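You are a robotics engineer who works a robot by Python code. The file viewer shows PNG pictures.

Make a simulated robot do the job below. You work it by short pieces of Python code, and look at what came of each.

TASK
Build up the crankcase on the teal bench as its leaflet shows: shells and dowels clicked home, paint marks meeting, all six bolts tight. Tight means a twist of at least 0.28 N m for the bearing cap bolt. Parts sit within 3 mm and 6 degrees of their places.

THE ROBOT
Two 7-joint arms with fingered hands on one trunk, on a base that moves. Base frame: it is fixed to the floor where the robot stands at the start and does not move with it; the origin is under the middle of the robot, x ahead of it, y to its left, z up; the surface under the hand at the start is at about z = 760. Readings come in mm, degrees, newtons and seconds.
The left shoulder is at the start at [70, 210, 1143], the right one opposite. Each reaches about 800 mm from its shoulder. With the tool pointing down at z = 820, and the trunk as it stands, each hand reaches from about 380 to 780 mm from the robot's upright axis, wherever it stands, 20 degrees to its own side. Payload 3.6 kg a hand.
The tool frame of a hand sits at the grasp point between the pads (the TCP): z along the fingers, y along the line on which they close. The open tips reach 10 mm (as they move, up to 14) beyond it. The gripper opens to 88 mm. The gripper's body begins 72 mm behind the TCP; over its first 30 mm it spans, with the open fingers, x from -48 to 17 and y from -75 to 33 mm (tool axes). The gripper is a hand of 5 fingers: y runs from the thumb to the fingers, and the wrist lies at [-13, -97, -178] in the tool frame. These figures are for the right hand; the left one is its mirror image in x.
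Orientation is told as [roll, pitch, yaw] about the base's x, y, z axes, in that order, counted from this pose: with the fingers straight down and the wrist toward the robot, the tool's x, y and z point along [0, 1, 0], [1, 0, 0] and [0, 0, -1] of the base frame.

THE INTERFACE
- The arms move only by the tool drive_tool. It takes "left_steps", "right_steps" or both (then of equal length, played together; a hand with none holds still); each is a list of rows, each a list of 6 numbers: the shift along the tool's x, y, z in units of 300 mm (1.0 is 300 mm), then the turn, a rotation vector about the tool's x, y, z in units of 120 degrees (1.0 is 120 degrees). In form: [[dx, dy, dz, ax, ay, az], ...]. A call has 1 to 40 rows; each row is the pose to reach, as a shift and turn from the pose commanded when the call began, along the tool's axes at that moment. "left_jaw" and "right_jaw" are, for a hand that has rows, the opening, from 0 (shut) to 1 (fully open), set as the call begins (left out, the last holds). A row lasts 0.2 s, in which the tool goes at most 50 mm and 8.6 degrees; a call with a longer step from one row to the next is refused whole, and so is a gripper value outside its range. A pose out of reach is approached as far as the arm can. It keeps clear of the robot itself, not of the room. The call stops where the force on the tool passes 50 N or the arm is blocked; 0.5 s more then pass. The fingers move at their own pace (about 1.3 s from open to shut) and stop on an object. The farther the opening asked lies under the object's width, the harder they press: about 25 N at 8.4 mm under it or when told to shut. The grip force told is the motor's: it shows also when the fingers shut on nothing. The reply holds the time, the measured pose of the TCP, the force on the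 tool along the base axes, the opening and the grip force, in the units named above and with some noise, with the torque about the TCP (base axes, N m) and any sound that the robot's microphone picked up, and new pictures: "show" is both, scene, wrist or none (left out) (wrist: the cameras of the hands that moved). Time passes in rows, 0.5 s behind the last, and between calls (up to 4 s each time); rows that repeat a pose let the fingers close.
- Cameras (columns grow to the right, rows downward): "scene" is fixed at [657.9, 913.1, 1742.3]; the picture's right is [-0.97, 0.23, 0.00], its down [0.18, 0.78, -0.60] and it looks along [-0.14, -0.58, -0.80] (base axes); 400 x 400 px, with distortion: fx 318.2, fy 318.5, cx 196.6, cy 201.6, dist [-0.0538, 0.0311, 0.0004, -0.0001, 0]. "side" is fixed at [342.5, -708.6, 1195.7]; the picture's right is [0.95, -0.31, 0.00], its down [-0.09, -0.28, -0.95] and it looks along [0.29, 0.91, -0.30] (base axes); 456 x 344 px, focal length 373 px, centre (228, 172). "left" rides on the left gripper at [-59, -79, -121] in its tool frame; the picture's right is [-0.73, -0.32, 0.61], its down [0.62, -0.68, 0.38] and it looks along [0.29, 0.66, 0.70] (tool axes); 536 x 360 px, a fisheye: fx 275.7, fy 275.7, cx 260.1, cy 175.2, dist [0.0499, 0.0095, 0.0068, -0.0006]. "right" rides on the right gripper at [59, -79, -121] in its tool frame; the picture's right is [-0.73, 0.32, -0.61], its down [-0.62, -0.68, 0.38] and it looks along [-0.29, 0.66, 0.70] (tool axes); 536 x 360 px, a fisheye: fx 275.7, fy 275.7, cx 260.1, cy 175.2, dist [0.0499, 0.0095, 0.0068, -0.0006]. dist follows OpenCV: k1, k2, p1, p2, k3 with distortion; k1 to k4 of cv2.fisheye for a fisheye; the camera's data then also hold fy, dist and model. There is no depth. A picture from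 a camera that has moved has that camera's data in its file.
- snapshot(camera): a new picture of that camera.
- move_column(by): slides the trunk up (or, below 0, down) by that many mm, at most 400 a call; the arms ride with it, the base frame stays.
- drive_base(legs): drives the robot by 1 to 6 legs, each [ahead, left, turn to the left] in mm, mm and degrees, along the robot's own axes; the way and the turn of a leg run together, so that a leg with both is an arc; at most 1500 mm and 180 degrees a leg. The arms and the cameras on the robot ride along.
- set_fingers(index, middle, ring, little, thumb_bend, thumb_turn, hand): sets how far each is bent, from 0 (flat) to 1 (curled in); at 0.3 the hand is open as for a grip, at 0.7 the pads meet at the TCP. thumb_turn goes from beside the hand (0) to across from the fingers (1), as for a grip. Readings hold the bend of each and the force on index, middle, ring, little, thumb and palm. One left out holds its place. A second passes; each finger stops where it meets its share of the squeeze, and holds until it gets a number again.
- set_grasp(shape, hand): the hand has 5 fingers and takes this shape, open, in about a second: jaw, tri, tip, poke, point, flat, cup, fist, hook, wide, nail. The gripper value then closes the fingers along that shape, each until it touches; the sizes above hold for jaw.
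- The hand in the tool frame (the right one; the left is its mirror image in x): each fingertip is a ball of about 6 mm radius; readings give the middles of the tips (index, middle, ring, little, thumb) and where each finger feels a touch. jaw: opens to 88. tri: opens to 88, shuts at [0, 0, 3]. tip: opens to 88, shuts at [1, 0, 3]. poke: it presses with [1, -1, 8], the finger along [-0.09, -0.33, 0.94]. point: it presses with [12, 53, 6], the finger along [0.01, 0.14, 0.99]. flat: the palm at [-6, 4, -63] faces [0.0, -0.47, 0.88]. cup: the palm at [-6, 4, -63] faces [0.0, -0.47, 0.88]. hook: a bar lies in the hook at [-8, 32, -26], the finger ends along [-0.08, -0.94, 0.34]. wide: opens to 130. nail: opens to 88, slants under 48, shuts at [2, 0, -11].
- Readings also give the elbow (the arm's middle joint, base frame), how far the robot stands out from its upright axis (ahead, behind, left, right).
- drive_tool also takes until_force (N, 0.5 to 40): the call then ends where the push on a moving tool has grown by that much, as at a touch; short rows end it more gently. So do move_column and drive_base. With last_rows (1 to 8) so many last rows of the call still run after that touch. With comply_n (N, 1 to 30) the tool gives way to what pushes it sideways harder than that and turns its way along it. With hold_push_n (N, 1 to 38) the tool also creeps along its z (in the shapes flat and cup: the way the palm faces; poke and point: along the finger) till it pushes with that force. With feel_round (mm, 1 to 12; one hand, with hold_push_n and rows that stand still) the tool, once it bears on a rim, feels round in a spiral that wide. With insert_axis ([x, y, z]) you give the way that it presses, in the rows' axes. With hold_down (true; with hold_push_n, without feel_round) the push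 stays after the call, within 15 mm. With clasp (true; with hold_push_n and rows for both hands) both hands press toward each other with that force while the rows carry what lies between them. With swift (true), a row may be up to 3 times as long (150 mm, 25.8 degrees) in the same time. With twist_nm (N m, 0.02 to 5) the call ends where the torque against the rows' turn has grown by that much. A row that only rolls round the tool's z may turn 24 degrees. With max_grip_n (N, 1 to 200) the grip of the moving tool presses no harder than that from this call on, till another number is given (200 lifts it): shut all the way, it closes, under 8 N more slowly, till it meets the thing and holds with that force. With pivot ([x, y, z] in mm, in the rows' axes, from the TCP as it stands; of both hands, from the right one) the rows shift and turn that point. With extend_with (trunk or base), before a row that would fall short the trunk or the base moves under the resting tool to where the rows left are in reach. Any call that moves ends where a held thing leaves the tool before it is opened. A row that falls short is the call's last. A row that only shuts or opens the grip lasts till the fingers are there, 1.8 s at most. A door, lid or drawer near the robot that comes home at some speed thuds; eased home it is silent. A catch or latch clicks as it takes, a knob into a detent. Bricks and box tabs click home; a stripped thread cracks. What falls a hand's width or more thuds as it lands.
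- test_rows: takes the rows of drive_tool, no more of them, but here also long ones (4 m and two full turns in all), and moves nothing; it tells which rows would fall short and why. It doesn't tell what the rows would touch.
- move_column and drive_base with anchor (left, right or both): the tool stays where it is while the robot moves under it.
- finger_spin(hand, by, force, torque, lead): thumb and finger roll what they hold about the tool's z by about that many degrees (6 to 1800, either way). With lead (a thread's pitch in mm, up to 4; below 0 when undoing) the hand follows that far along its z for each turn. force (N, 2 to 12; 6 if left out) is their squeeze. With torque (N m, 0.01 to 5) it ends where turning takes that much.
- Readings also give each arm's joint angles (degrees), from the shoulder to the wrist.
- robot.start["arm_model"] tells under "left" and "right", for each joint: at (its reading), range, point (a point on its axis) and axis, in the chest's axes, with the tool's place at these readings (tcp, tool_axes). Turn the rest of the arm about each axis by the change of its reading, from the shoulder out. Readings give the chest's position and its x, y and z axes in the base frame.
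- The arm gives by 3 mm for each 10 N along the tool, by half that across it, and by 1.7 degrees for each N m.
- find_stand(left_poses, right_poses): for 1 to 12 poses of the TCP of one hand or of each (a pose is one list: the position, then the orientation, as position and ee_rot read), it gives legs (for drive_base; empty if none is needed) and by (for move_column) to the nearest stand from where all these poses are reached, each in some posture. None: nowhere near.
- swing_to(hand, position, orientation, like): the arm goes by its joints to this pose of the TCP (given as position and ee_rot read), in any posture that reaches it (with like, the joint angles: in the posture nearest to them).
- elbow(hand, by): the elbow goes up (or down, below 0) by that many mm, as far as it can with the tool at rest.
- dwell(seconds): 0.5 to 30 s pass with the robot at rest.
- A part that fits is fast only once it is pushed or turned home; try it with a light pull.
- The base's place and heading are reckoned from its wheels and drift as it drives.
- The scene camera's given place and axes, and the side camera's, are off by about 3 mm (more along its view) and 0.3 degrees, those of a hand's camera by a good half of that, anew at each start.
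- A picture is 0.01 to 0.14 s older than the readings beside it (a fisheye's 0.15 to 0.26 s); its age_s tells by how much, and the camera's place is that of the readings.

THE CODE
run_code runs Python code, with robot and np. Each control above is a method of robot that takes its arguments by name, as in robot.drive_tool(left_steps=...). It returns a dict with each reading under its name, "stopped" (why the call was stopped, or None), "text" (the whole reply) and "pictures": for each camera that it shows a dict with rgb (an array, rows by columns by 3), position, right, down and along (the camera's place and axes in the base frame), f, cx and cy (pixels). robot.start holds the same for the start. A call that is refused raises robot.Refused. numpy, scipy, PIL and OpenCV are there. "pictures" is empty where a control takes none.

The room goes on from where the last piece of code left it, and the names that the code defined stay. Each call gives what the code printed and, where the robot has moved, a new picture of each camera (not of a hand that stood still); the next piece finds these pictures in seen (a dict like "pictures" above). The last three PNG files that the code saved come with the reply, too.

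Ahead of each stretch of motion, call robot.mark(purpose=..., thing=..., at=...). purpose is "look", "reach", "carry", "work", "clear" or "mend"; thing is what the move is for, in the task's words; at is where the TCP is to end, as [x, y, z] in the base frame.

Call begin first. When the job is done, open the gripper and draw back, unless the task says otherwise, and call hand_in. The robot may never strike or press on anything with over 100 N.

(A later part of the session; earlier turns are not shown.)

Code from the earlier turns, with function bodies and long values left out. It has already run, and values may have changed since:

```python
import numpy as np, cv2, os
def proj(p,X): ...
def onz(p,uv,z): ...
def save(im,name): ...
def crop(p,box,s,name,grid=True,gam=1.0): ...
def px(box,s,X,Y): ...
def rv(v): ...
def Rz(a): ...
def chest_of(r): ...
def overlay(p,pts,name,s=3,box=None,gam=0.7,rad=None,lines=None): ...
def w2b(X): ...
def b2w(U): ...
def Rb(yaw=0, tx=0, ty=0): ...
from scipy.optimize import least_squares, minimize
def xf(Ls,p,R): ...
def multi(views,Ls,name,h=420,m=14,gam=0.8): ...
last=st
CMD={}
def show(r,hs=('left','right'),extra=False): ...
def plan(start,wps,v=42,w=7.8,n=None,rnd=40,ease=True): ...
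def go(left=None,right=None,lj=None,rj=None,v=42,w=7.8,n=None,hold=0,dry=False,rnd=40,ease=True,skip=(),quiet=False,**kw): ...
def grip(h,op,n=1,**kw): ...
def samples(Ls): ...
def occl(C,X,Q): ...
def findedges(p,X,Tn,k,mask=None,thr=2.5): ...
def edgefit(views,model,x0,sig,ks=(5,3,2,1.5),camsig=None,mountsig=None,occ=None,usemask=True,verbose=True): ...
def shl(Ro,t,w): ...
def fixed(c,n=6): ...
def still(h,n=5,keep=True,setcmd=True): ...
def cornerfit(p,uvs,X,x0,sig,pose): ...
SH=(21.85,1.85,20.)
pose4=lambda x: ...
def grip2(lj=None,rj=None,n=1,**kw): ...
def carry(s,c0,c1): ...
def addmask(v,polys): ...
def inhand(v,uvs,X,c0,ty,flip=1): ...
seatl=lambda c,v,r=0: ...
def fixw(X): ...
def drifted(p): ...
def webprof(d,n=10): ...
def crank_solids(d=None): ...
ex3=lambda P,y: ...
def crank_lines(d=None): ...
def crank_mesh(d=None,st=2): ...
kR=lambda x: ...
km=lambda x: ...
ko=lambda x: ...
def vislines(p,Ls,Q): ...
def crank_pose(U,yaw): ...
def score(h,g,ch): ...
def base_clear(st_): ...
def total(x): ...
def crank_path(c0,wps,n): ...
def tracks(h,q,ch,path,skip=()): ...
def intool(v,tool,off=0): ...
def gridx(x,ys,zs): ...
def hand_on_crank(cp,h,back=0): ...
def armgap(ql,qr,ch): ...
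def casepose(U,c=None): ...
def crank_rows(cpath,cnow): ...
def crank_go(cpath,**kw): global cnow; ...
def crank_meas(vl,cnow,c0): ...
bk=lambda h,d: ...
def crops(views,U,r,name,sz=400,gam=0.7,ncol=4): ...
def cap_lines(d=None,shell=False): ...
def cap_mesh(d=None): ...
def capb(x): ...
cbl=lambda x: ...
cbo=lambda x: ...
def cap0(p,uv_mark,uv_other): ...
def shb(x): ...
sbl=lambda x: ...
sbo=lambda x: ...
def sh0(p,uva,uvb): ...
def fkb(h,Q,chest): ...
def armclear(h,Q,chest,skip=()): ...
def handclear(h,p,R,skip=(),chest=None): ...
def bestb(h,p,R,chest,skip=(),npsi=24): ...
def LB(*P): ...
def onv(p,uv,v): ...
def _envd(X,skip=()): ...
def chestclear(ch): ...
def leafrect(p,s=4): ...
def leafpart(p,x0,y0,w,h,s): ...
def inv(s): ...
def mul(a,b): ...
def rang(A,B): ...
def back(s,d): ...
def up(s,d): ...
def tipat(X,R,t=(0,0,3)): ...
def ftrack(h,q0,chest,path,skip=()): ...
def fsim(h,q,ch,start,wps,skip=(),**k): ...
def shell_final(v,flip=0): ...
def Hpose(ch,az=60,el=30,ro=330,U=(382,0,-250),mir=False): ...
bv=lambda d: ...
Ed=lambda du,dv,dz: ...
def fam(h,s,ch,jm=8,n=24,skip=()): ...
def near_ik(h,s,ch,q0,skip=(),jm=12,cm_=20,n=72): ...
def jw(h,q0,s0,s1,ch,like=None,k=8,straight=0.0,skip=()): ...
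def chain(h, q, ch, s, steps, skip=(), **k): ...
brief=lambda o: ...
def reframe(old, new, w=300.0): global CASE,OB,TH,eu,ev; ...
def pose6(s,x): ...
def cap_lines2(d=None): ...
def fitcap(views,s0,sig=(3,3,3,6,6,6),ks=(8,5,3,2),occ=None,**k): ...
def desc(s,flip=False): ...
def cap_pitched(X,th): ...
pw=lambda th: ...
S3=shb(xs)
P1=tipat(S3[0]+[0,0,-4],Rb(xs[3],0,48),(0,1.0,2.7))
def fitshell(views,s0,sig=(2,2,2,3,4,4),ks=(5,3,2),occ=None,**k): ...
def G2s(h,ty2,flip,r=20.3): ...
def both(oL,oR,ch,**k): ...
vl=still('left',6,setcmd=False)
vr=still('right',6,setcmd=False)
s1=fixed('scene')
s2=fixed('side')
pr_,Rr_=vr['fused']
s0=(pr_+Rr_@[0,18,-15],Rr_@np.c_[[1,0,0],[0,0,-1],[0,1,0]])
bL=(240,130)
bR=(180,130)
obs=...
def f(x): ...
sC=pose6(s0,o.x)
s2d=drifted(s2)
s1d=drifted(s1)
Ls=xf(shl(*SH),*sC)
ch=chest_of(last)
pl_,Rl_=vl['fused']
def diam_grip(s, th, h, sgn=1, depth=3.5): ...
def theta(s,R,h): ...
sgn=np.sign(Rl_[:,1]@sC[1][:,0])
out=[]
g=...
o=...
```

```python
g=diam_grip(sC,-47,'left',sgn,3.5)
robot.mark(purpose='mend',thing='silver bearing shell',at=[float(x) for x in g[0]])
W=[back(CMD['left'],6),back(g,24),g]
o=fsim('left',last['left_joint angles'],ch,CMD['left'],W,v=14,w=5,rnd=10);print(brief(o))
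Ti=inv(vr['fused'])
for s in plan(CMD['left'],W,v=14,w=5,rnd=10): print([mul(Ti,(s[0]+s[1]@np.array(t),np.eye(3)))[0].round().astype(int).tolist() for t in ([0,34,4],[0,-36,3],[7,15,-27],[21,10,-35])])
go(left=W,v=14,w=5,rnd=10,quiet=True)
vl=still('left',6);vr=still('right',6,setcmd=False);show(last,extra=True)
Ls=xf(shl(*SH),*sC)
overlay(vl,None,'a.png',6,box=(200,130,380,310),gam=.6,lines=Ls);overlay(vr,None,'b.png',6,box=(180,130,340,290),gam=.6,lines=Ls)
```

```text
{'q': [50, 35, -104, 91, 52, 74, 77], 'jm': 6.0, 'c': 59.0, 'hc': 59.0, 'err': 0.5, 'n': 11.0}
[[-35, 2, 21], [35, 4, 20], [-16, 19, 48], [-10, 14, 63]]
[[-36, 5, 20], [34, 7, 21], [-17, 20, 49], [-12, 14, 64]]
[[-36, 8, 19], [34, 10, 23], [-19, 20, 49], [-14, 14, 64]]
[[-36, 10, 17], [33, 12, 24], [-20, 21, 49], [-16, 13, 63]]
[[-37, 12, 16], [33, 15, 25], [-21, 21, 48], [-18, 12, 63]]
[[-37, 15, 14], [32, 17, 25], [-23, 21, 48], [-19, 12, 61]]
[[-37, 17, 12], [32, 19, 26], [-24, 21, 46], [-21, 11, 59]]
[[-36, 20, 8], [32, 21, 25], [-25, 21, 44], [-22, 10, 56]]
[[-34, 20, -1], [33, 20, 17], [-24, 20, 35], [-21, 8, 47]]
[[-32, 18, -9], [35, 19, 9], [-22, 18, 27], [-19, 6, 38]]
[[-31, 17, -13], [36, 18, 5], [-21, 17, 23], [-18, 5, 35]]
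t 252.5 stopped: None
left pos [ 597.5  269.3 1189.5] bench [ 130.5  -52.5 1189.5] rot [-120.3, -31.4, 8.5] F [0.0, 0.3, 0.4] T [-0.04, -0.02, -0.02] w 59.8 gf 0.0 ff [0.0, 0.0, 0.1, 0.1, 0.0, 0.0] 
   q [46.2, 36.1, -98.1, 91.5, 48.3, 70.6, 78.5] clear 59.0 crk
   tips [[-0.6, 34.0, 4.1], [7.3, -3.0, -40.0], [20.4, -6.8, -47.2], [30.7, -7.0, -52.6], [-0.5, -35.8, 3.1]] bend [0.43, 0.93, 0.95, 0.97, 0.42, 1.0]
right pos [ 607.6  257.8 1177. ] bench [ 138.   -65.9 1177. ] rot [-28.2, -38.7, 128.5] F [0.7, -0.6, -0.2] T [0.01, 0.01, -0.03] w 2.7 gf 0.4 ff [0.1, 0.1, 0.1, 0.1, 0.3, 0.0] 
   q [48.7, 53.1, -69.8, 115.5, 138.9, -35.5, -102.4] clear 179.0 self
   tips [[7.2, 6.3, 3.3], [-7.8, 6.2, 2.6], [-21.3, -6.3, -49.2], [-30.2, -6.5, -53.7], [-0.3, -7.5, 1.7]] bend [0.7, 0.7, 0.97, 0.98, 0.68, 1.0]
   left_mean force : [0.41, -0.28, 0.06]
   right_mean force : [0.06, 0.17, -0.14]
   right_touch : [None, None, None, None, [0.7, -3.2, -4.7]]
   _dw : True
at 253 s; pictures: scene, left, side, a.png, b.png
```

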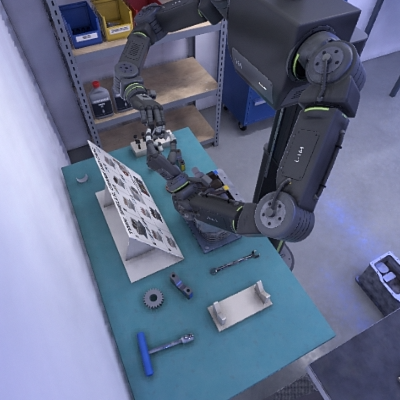

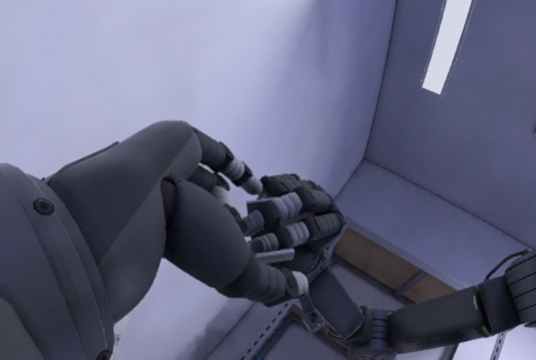

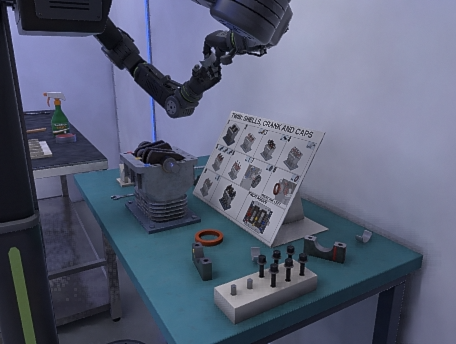

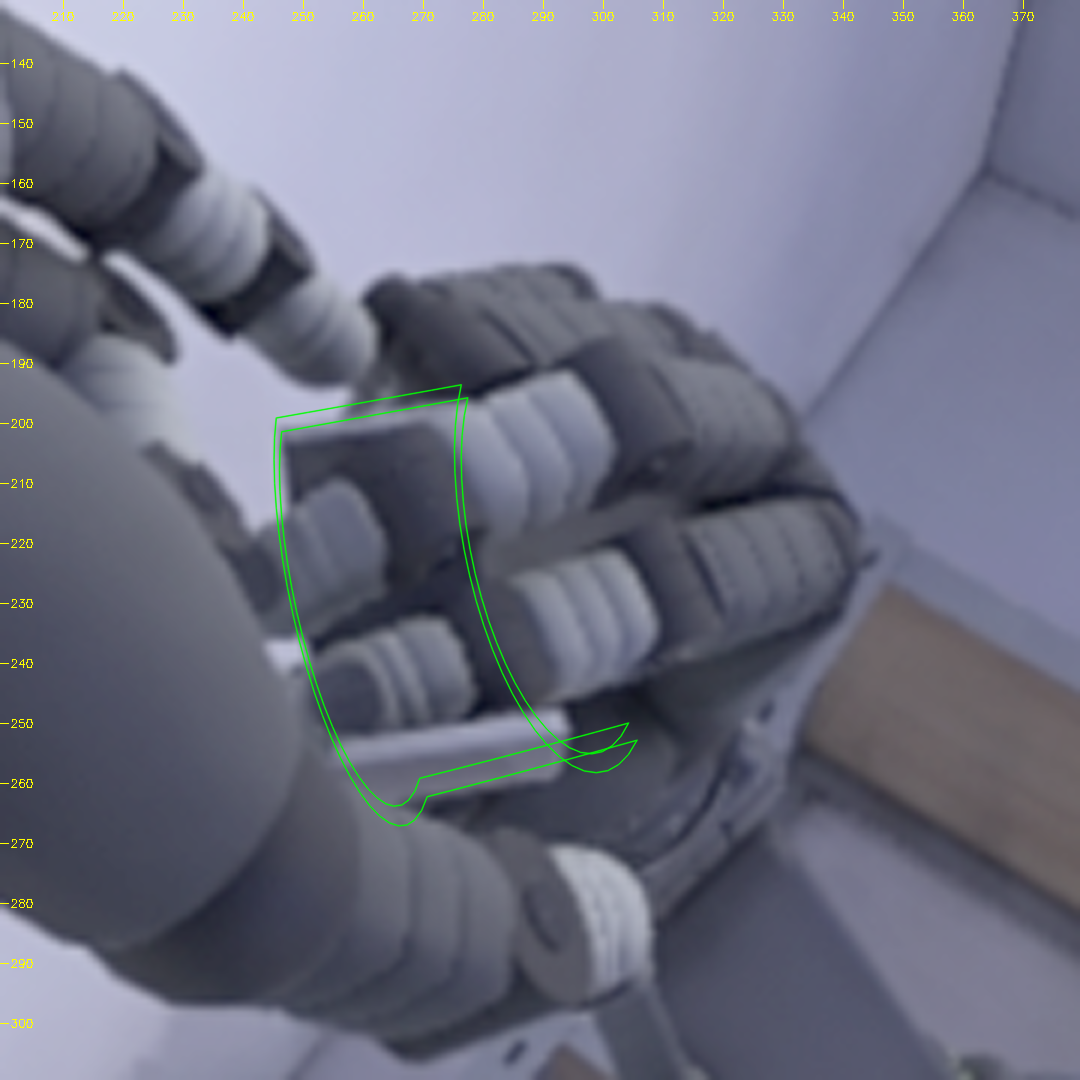

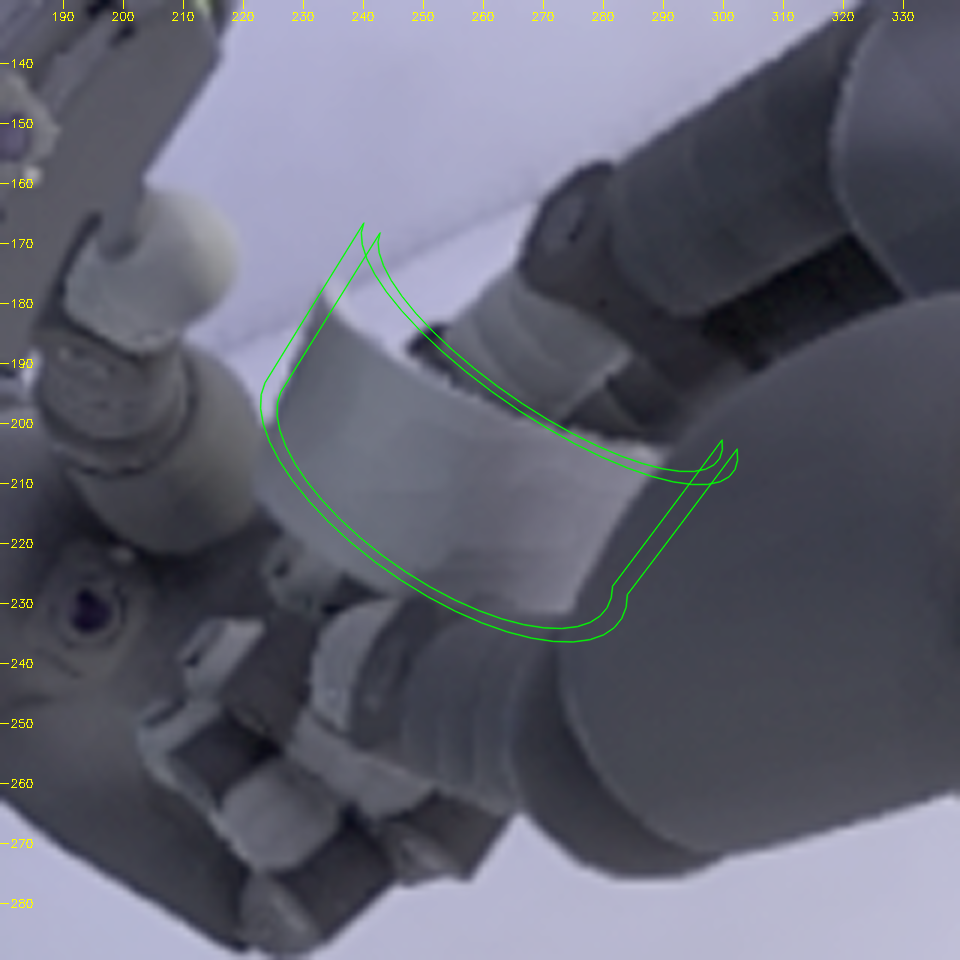

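```python
bL=(200,130)
obs=[(vl,px(bL,6,278,424),[-21.85,-10,0]),(vl,px(bL,6,560,708),[20,10,0]),(vl,px(bL,6,562,732),[21.85,10,0]),(vr,px(bR,6,326,283),[21.85,10,0])]
s0=sC
def f(x):
    s=pose6(s0,x);return np.r_[np.concatenate([proj(v,(s[0]+s[1]@np.array(X))[None])[0]-uv for v,uv,X in obs]),x/[3,3,3,8,8,8]]
o=least_squares(f,np.zeros(6));print(o.x.round(1),o.fun.round(1));s_=pose6(s0,o.x)
def hm(v,polys):
    m=np.zeros(v['rgb'].shape[:2],np.uint8)
    for P in polys: cv2.fillPoly(m,[np.array(P,np.int32)],1)
    v['mask']=m
hm(vl,[[(248,205),(300,198),(300,245),(254,249)],[(200,220),(245,235),(257,262),(300,268),(310,300),(200,310)]])
hm(vr,[[(291,205),(276,232),(247,229),(230,235),(230,290),(340,290),(340,180)]])
sC2,Ls,Q=fitshell([vl,vr],s_,sig=(2,2,2,5,5,5),ks=(4,3,2),camsig=[.6,.1])
overlay(vl,None,'a.png',6,box=(200,130,380,310),gam=.6,lines=vislines(vl,Ls,Q));overlay(vr,None,'b.png',6,box=(180,130,340,290),gam=.6,lines=vislines(vr,Ls,Q))
print(theta(sC2,vl['fused'][1],'left'))
Ti=inv(sC2);s=vl['fused']
print([mul(Ti,(s[0]+s[1]@np.array(t),np.eye(3)))[0].round(1) for t in ([0,24,2.8],[0,-27,2.4])])
```

```text
[ -1.4  -3.6   0.6   5.8 -10.  -11.9] [-0.1 -0.2 -0.6  1.  -0.1 -0.3  0.8 -1.1 -0.5 -1.2  0.2  0.7 -1.3 -1.5]
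fit [ 0.77  0.06  0.    1.29 -0.32  0.71] sd [0.63 0.55 0.91 0.76 0.65 0.41] [(56, 0.44), (51, 0.4)]
-41.07161920469525
[array([-23.4,  -1. ,   0.2]), array([25.9,  7.9, -9.2])]
at 253 s; pictures: a.png, b.png
```

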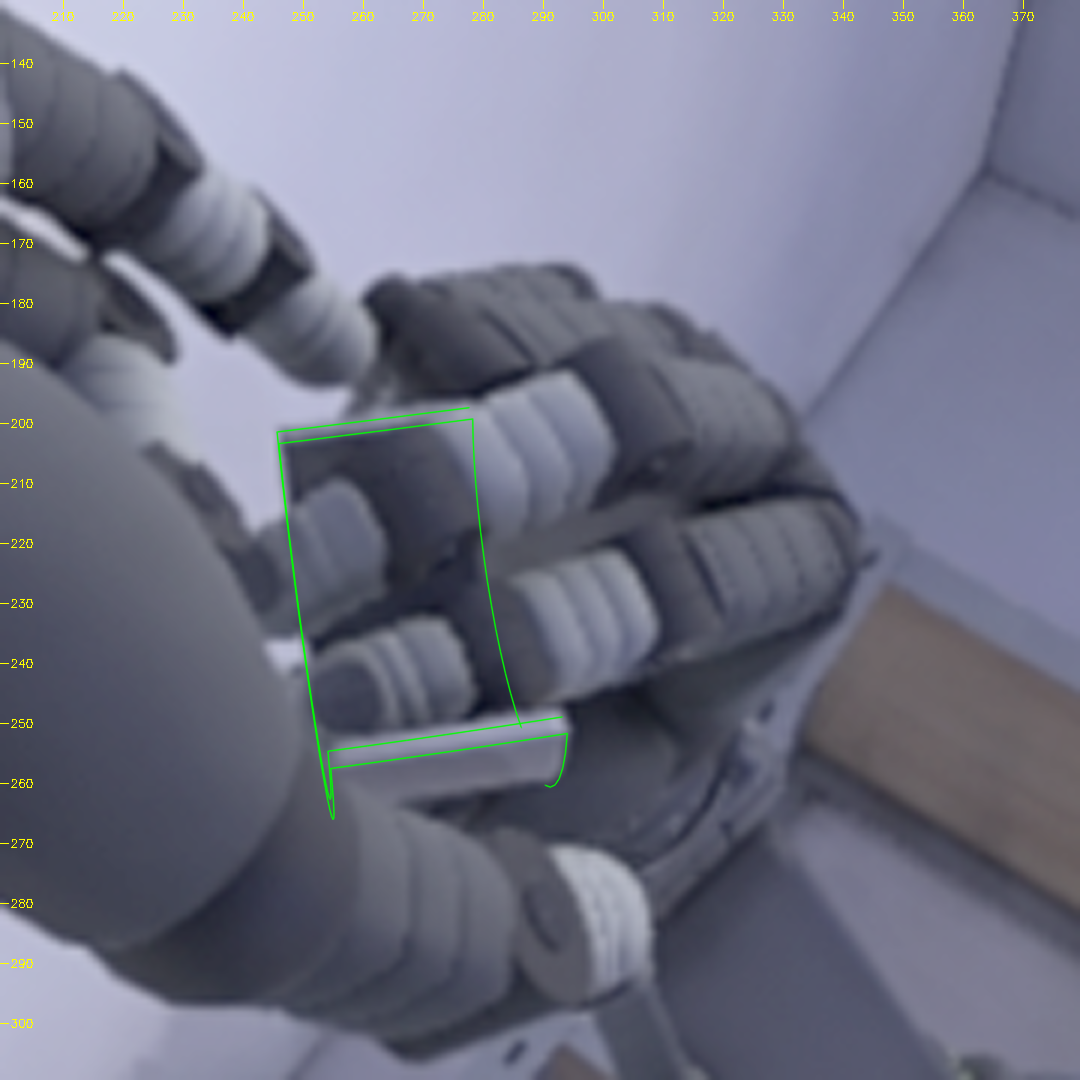

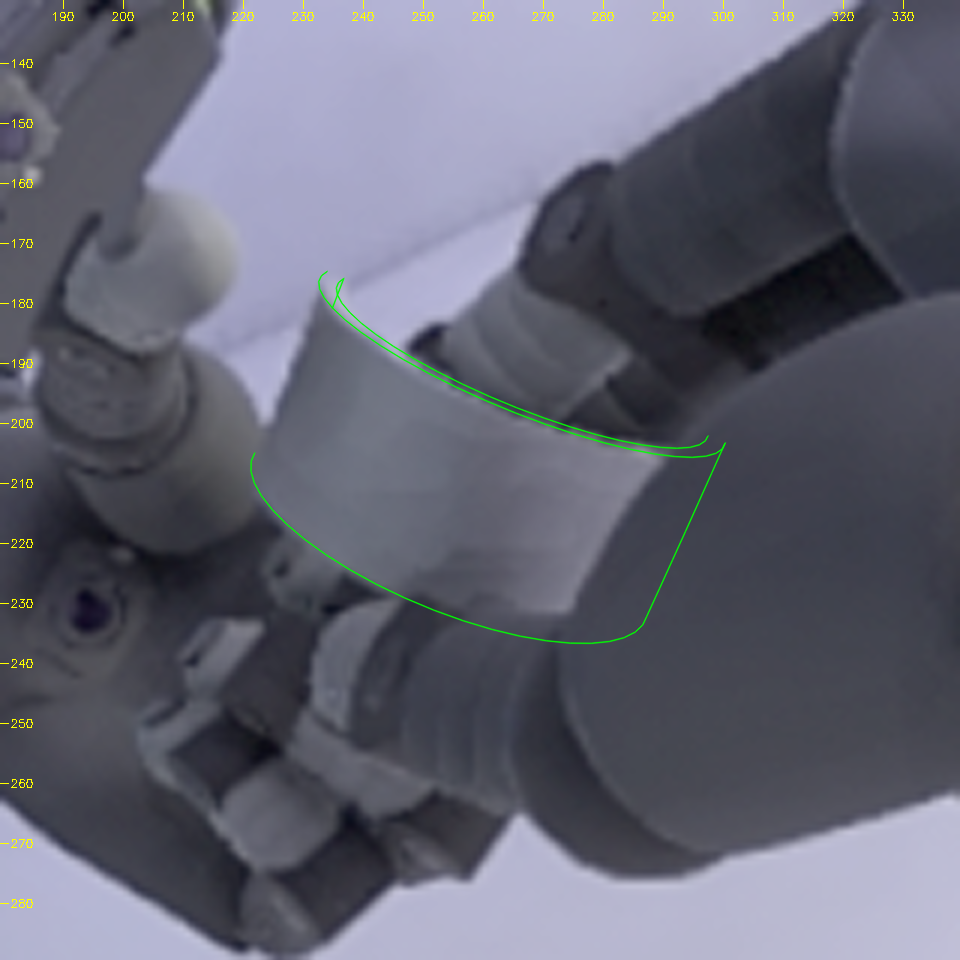

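```python
g=diam_grip(sC2,-46,'left',sgn,3.5);g=(g[0]+g[1]@[0,1,0],g[1])
o=fsim('left',last['left_joint angles'],ch,CMD['left'],[g],v=10,w=5);print(brief(o))
go(left=[g],v=10,w=5,quiet=True)
vl=still('left',4);vr0=vr;vr=still('right',4,setcmd=False)
d=np.abs(vr['rgb'][185:225,228:275].astype(float)-vr0['rgb'][185:225,228:275]).mean();print('change in the right picture',d,last['right_fingertips'])
vr['mask']=vr0['mask']
sC3,Ls,Q=fitshell([vr],sC2,sig=(1,1,1,4,4,4),ks=(4,3,2))
print(mul(inv(sC2),sC3)[0].round(1),rang(sC2[1],sC3[1]))
if np.linalg.norm(sC3[0]-sC2[0])<2 and rang(sC2[1],sC3[1])<5:
    grip('left',0.33,max_grip_n=8)
    vl=still('left',6,setcmd=False);vr=still('right',6,setcmd=False);show(last,extra=True)
Ls=xf(shl(*SH),*sC2)
overlay(vl,None,'a.png',6,box=(200,130,380,310),gam=.6,lines=Ls);overlay(vr,None,'b.png',6,box=(180,130,340,290),gam=.6,lines=Ls)
```

```text
{'q': [52, 31, -99, 79, 35, 79, 94], 'jm': 2.0, 'c': 64.0, 'hc': 64.0, 'err': 0.7, 'n': 5.0}
change in the right picture 11.022340425531915 [[6.9, 4.0, 2.6], [-7.1, 3.9, 3.0], [-20.9, -6.0, -47.5], [-29.4, -6.7, -53.5], [-0.3, -7.5, 1.7]]
fit [0.25 0.48 0.01 1.74 0.14 1.84] sd [0.36 0.51 0.89 1.29 3.99 0.88] [(46, 0.68)]
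[0.3 0.5 0. ] 2.529838679201928
t 255.9 stopped: stopped in row 1 (right hand): the held thing left the tool; the commanded pose is now the measured one
left pos [ 602.5  269.6 1187.1] bench [ 135.5  -53.3 1187.1] rot [-116.7, -38.7, -7.6] F [0.4, 0.8, 0.6] T [-0.03, -0.02, 0.0] w 28.4 gf 8.3 ff [0.2, 0.1, 0.0, 0.0, 0.0, 0.0] 
   q [45.8, 31.7, -89.7, 79.9, 28.4, 75.3, 98.1] clear 79.0 leaf
   tips [[-0.8, 15.9, 3.2], [6.6, -3.4, -44.7], [20.8, -5.4, -50.7], [29.9, -6.5, -56.2], [0.0, -19.9, 2.1]] bend [0.61, 0.97, 0.98, 0.99, 0.56, 1.0]
   left_mean force : [0.17, -0.02, -0.05]
   left_touch : [None, None, None, None, [3.2, -14.7, 4.6]]
   right_mean force : [-0.06, 0.14, 0.25]
   right_touch : [[12.5, 13.5, 4.9], None, None, None, None]
   left joints allow a turn about the tool's z of : [10.0, -90.0]
   stopped in row 1 (right hand) : the held thing left the tool; the commanded pose is now the measured one
t 256.8 stopped: None
left pos [ 602.4  269.6 1187.1] bench [ 135.4  -53.3 1187.1] rot [-116.8, -38.7, -7.6] F [0.0, -0.2, -0.8] T [-0.04, 0.0, 0.02] w 28.4 gf 0.1 ff [0.1, 0.1, 0.0, 0.0, 0.0, 0.1] 
   q [45.8, 31.7, -89.7, 79.9, 28.4, 75.3, 98.1] clear 79.0 leaf
   tips [[0.2, 20.9, 4.0], [6.8, -4.0, -40.2], [21.3, -5.7, -46.9], [29.8, -7.9, -52.0], [0.1, -21.2, 3.2]] bend [0.56, 0.93, 0.95, 0.96, 0.57, 1.0]
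right pos [ 607.7  257.7 1177. ] bench [ 138.1  -66.  1177. ] rot [-28.2, -38.7, 128.5] F [-0.1, 0.0, 0.1] T [0.0, 0.0, 0.01] w 4.4 gf 0.1 ff [0.0, 0.0, 0.1, 0.0, 0.0, 0.0] 
   q [48.7, 53.1, -69.8, 115.6, 138.9, -35.5, -102.3] clear 179.0 self
   tips [[7.1, 8.4, 2.7], [-6.9, 8.0, 2.3], [-20.5, -5.7, -47.0], [-30.0, -6.3, -52.1], [0.2, -8.5, 2.3]] bend [0.68, 0.69, 0.95, 0.96, 0.68, 1.0]
   left_mean force : [-0.26, -0.02, 0.0]
   right_mean force : [-0.09, 0.04, 0.19]
   heard : thud
   _dw : True
at 257 s; pictures: scene, left, side, a.png, b.png
```

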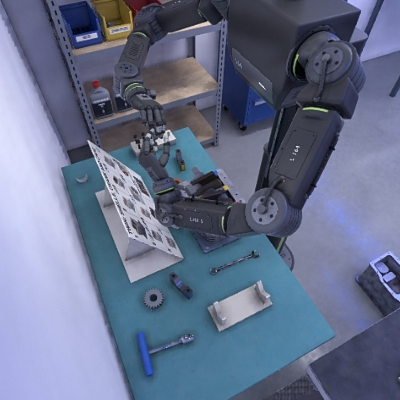

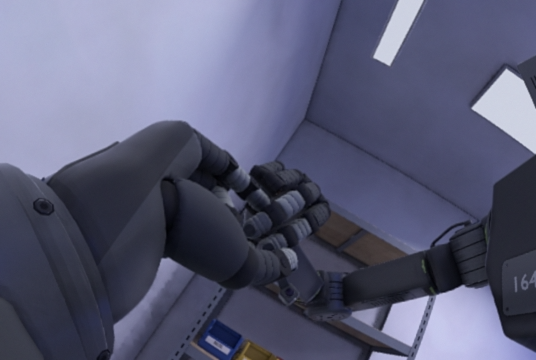

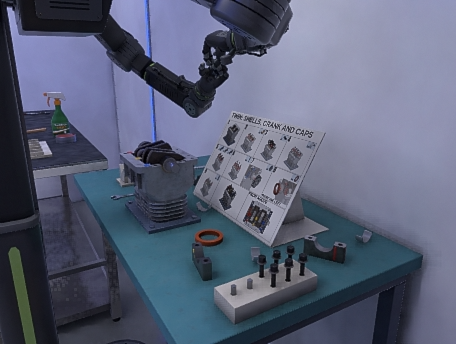

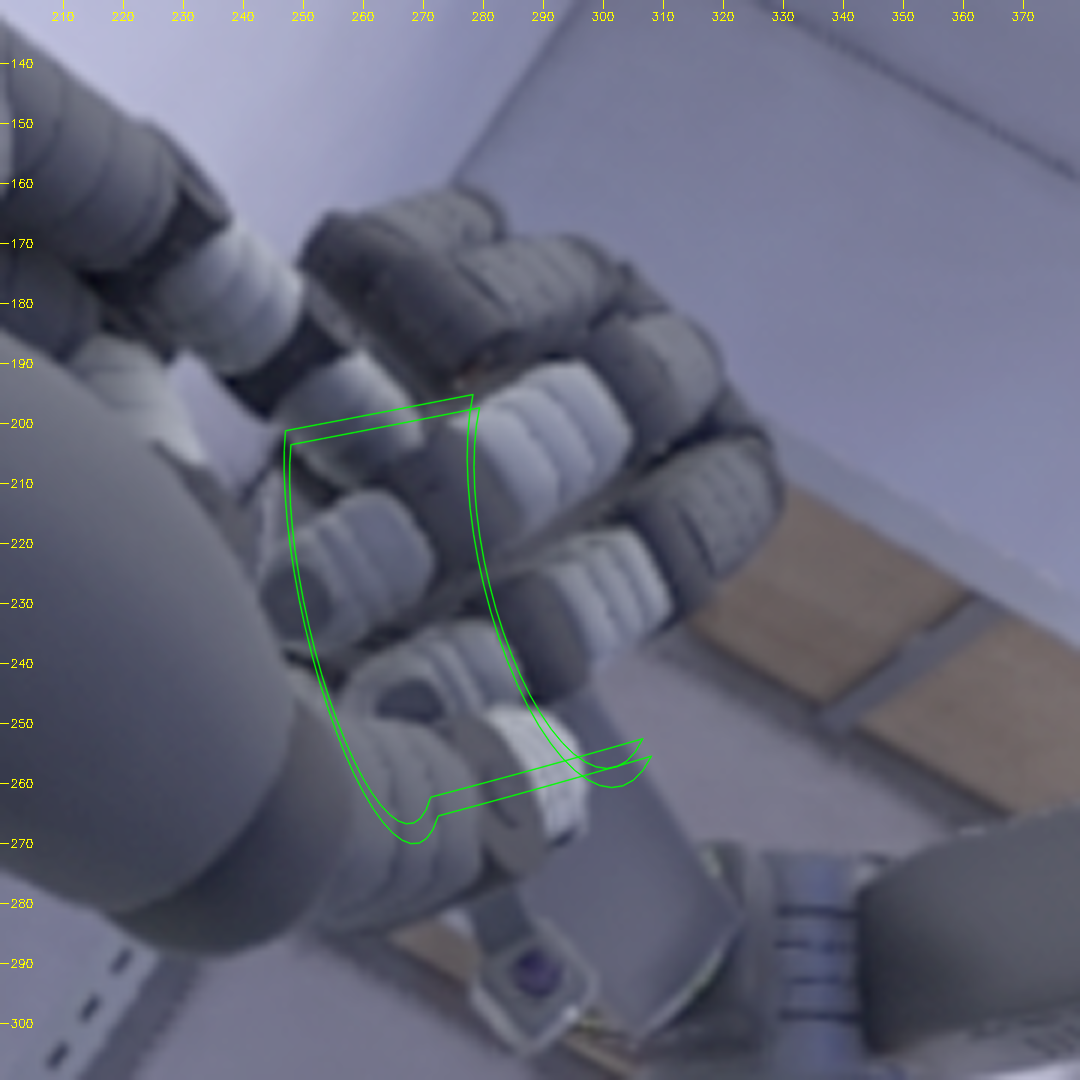

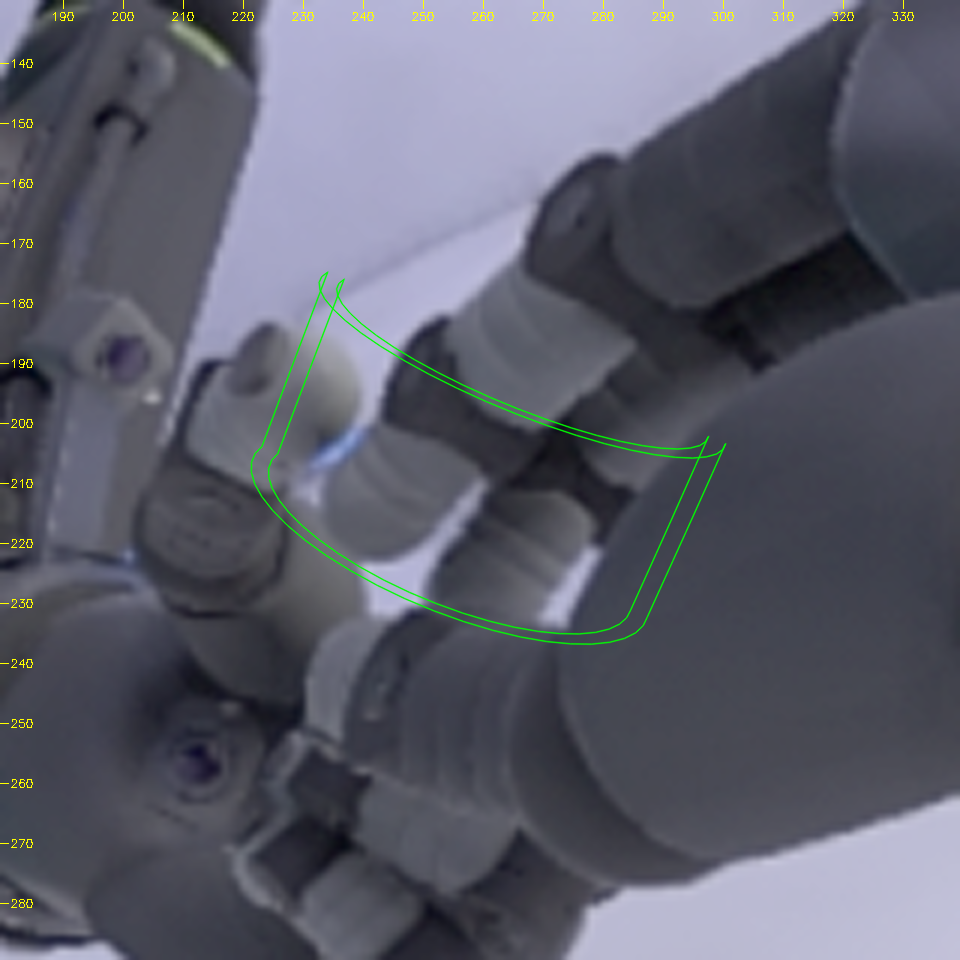

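```python
s1=drifted(fixed('scene',10));s2=drifted(fixed('side',10))
crop(s2,(170,175,240,245),14,'a.png',gam=.7);crop(s1,(120,160,250,290),8,'b.png',gam=.7)
crop(vr,(0,0,536,360),2.2,'c.png',gam=.7)
print(w2b(onz(s2,(203,207),765)))
```

```text
[123.10032526 -26.81928964 765.        ]
at 257 s; pictures: a.png, b.png, c.png
```

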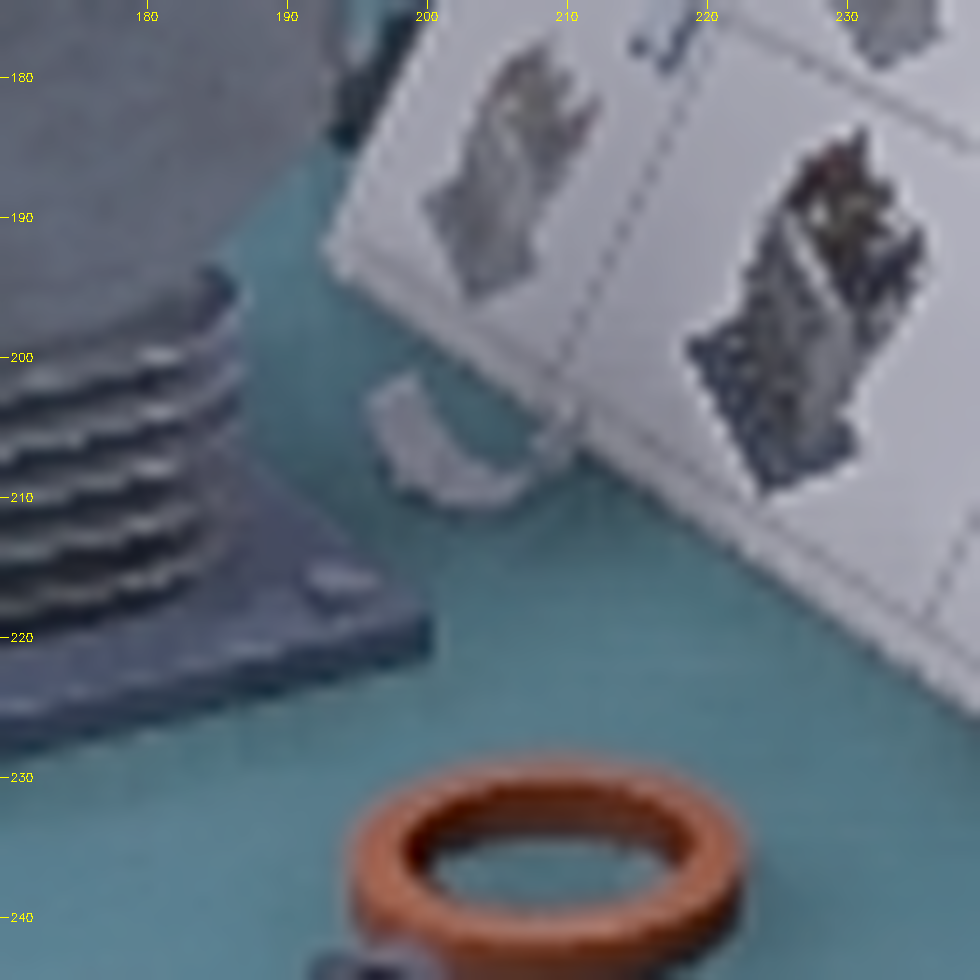

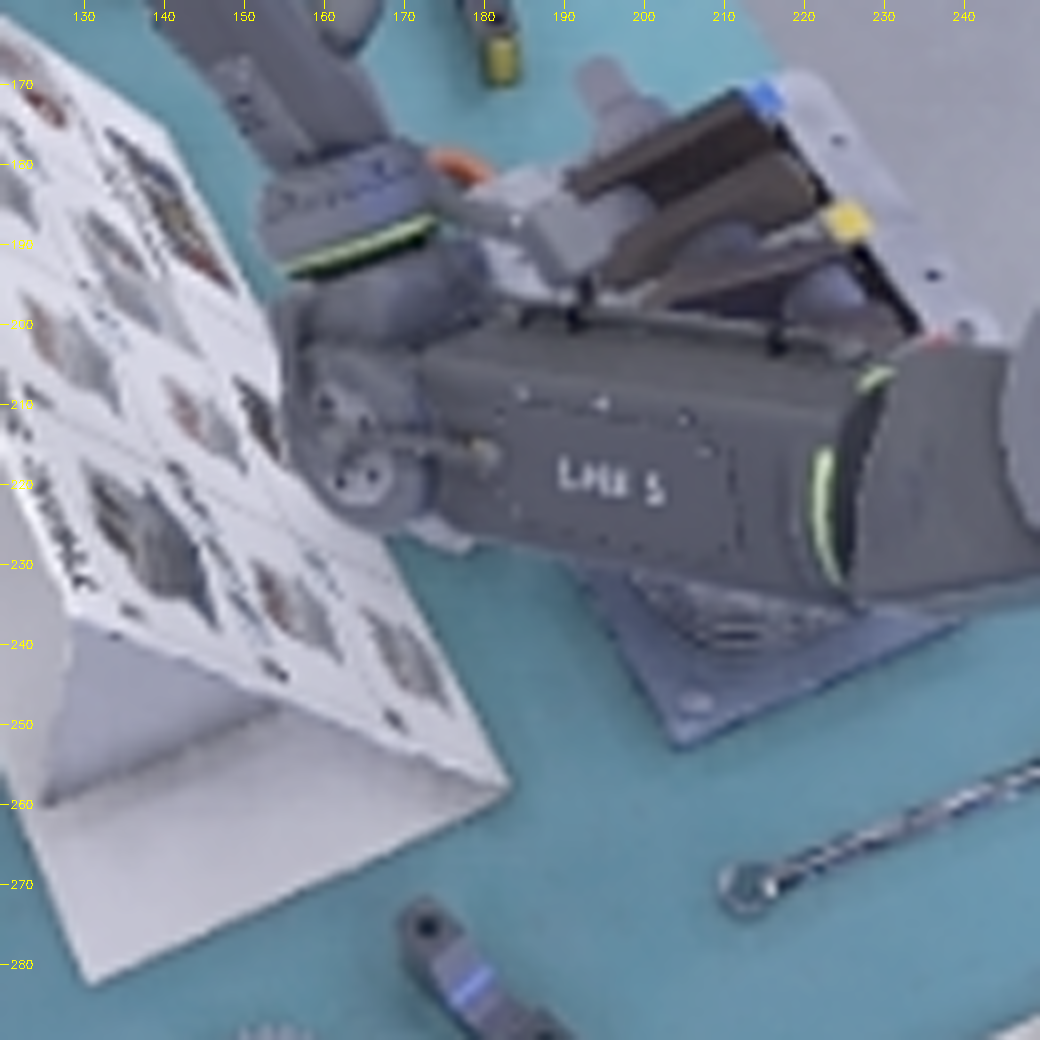

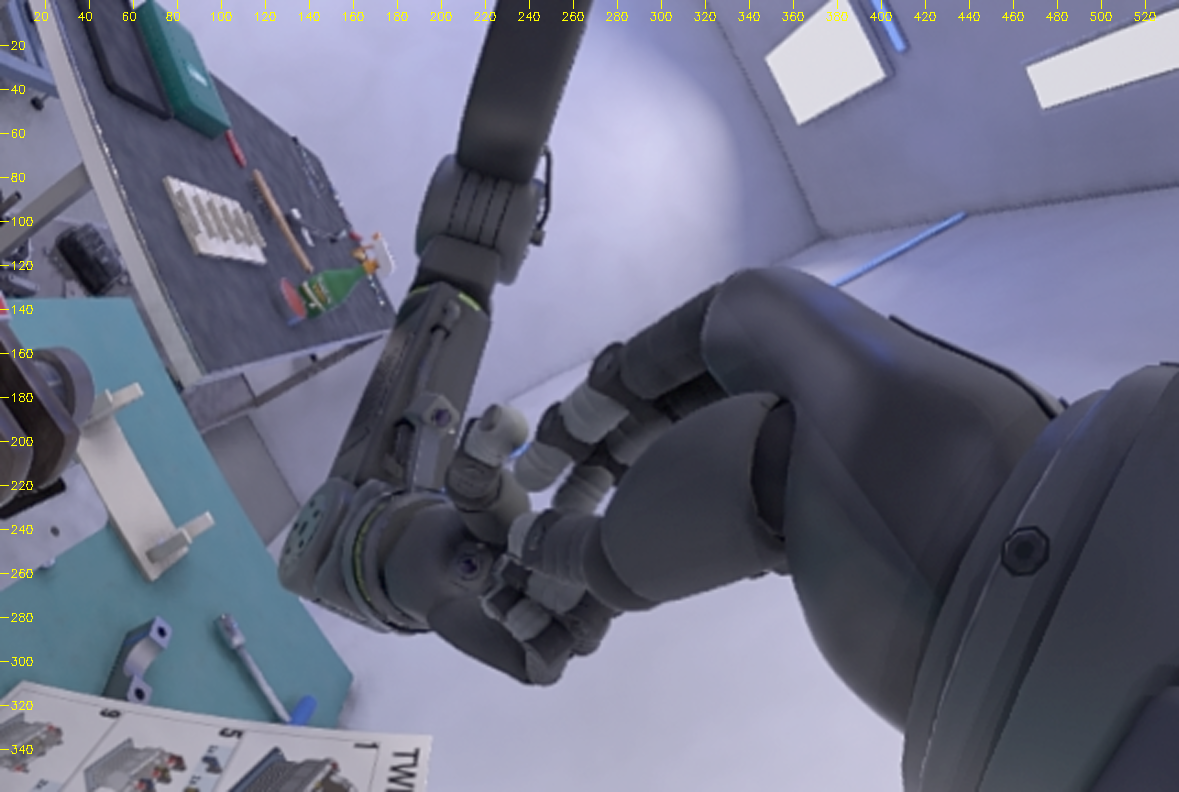

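```python
pass
best_=None
for yw in range(-80,90,20):
    x,_,_=edgefit([s2,s1],sbl,[120,-38,760,yw,0],[10,15,0.01,10,2],ks=(4,3,2,1.5),occ=sbo,verbose=False)
    X,T=samples(sbl(x));e,n,w=findedges(s2,X,T,1.5);w=w*~occl(s2['position'],X,sbo(x));sc=(w*np.exp(-(((proj(s2,X)-e)*n).sum(1))**2/.3)).sum()
    print(yw,x.round(1),round(sc,1))
    if best_ is None or sc>best_[0]: best_=(sc,x)
xd=best_[1];multi([s2,s1],sbl(xd),'a.png',h=450)
```

```text
-80 [ 1.187e+02 -3.930e+01  7.600e+02 -6.120e+01  5.000e-01] 63.2
-60 [ 1.187e+02 -3.940e+01  7.600e+02 -6.000e+01  5.000e-01] 63.1
-40 [ 1.187e+02 -3.970e+01  7.600e+02 -5.880e+01  6.000e-01] 60.8
-20 [ 1.19e+02 -3.70e+01  7.60e+02 -2.02e+01  1.00e-01] 51.0
0 [ 1.19e+02 -3.69e+01  7.60e+02 -1.74e+01 -4.00e-01] 50.7
20 [ 1.147e+02 -4.110e+01  7.600e+02  2.130e+01  1.000e-01] 35.7
40 [ 1.159e+02 -3.990e+01  7.600e+02  4.840e+01  1.000e-01] 44.9
60 [ 1.147e+02 -4.650e+01  7.600e+02  6.660e+01 -3.000e-01] 44.3
80 [ 1.201e+02 -3.830e+01  7.600e+02  9.370e+01 -3.000e-01] 47.6
at 257 s; pictures: a.png
```

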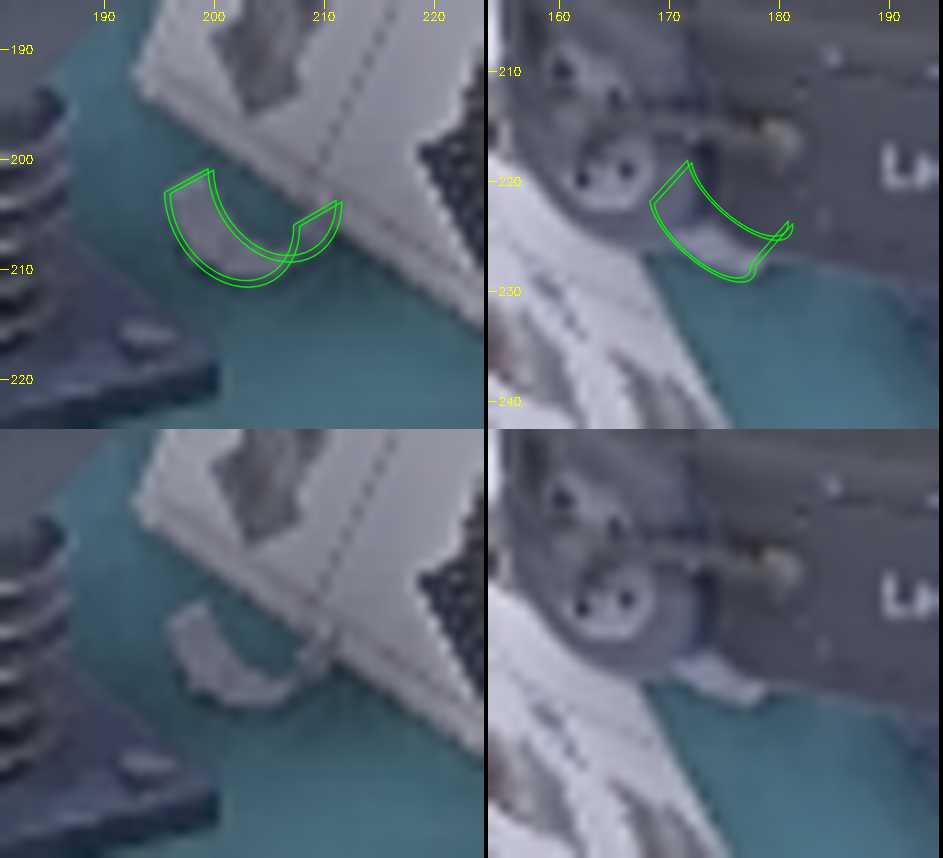

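```python
sc=fixed('scene');sd=fixed('side')
from PIL import Image
Image.fromarray(np.clip(sc['rgb'],0,255).astype(np.uint8)).resize((1200,1200),Image.BICUBIC).save('a.png')
Image.fromarray(np.clip(sd['rgb'],0,255).astype(np.uint8)).resize((1368,1032),Image.BICUBIC).save('b.png')
print(last['text'])
```

```text
clock: 256.8
left_position: [602.4, 269.6, 1187.1]
left_ee_rot: [-116.8, -38.7, -7.6]
left_force: [0.0, -0.2, -0.8]
left_mean force: [-0.26, -0.02, 0.0]
left_torque: [-0.04, 0.0, 0.02]
left_gripper_width: 28.4
left_finger_force: 0.1
left_shape: tip
left_bend: [0.56, 0.93, 0.95, 0.96, 0.57, 1.0]
left_finger forces: [0.1, 0.1, 0.0, 0.0, 0.0, 0.1]
left_fingertips: [[0.2, 20.9, 4.0], [6.8, -4.0, -40.2], [21.3, -5.7, -46.9], [29.8, -7.9, -52.0], [0.1, -21.2, 3.2]]
left_joint angles: [45.8, 31.7, -89.7, 79.9, 28.4, 75.3, 98.1]
left_elbow: [407.1, 584.9, 1204.9]
right_position: [607.7, 257.7, 1177.0]
right_ee_rot: [-28.2, -38.7, 128.5]
right_force: [-0.1, 0.0, 0.1]
right_mean force: [-0.09, 0.04, 0.19]
right_torque: [0.0, 0.0, 0.01]
right_gripper_width: 4.4
right_finger_force: 0.1
right_shape: tri
right_bend: [0.68, 0.69, 0.95, 0.96, 0.68, 1.0]
right_finger forces: [0.0, 0.0, 0.1, 0.0, 0.0, 0.0]
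right_fingertips: [[7.1, 8.4, 2.7], [-6.9, 8.0, 2.3], [-20.5, -5.7, -47.0], [-30.0, -6.3, -52.1], [0.2, -8.5, 2.3]]
right_joint angles: [48.7, 53.1, -69.8, 115.6, 138.9, -35.5, -102.3]
right_elbow: [536.5, -192.4, 1269.9]
trunk travel left (down, up): [-935.0, 5.0]
robot x, y, heading: [219.9, 187.0, 12.3]
stands out: [476.0, 267.0, 412.0, 511.0]
chest position: [222.7, 188.1, 1399.9]
chest axes: [[0.9771, 0.2128, -0.0026], [-0.2128, 0.9771, 0.0003], [0.0026, 0.0002, 1.0]]
heard: thud
at 257 s; pictures: a.png, b.png
```

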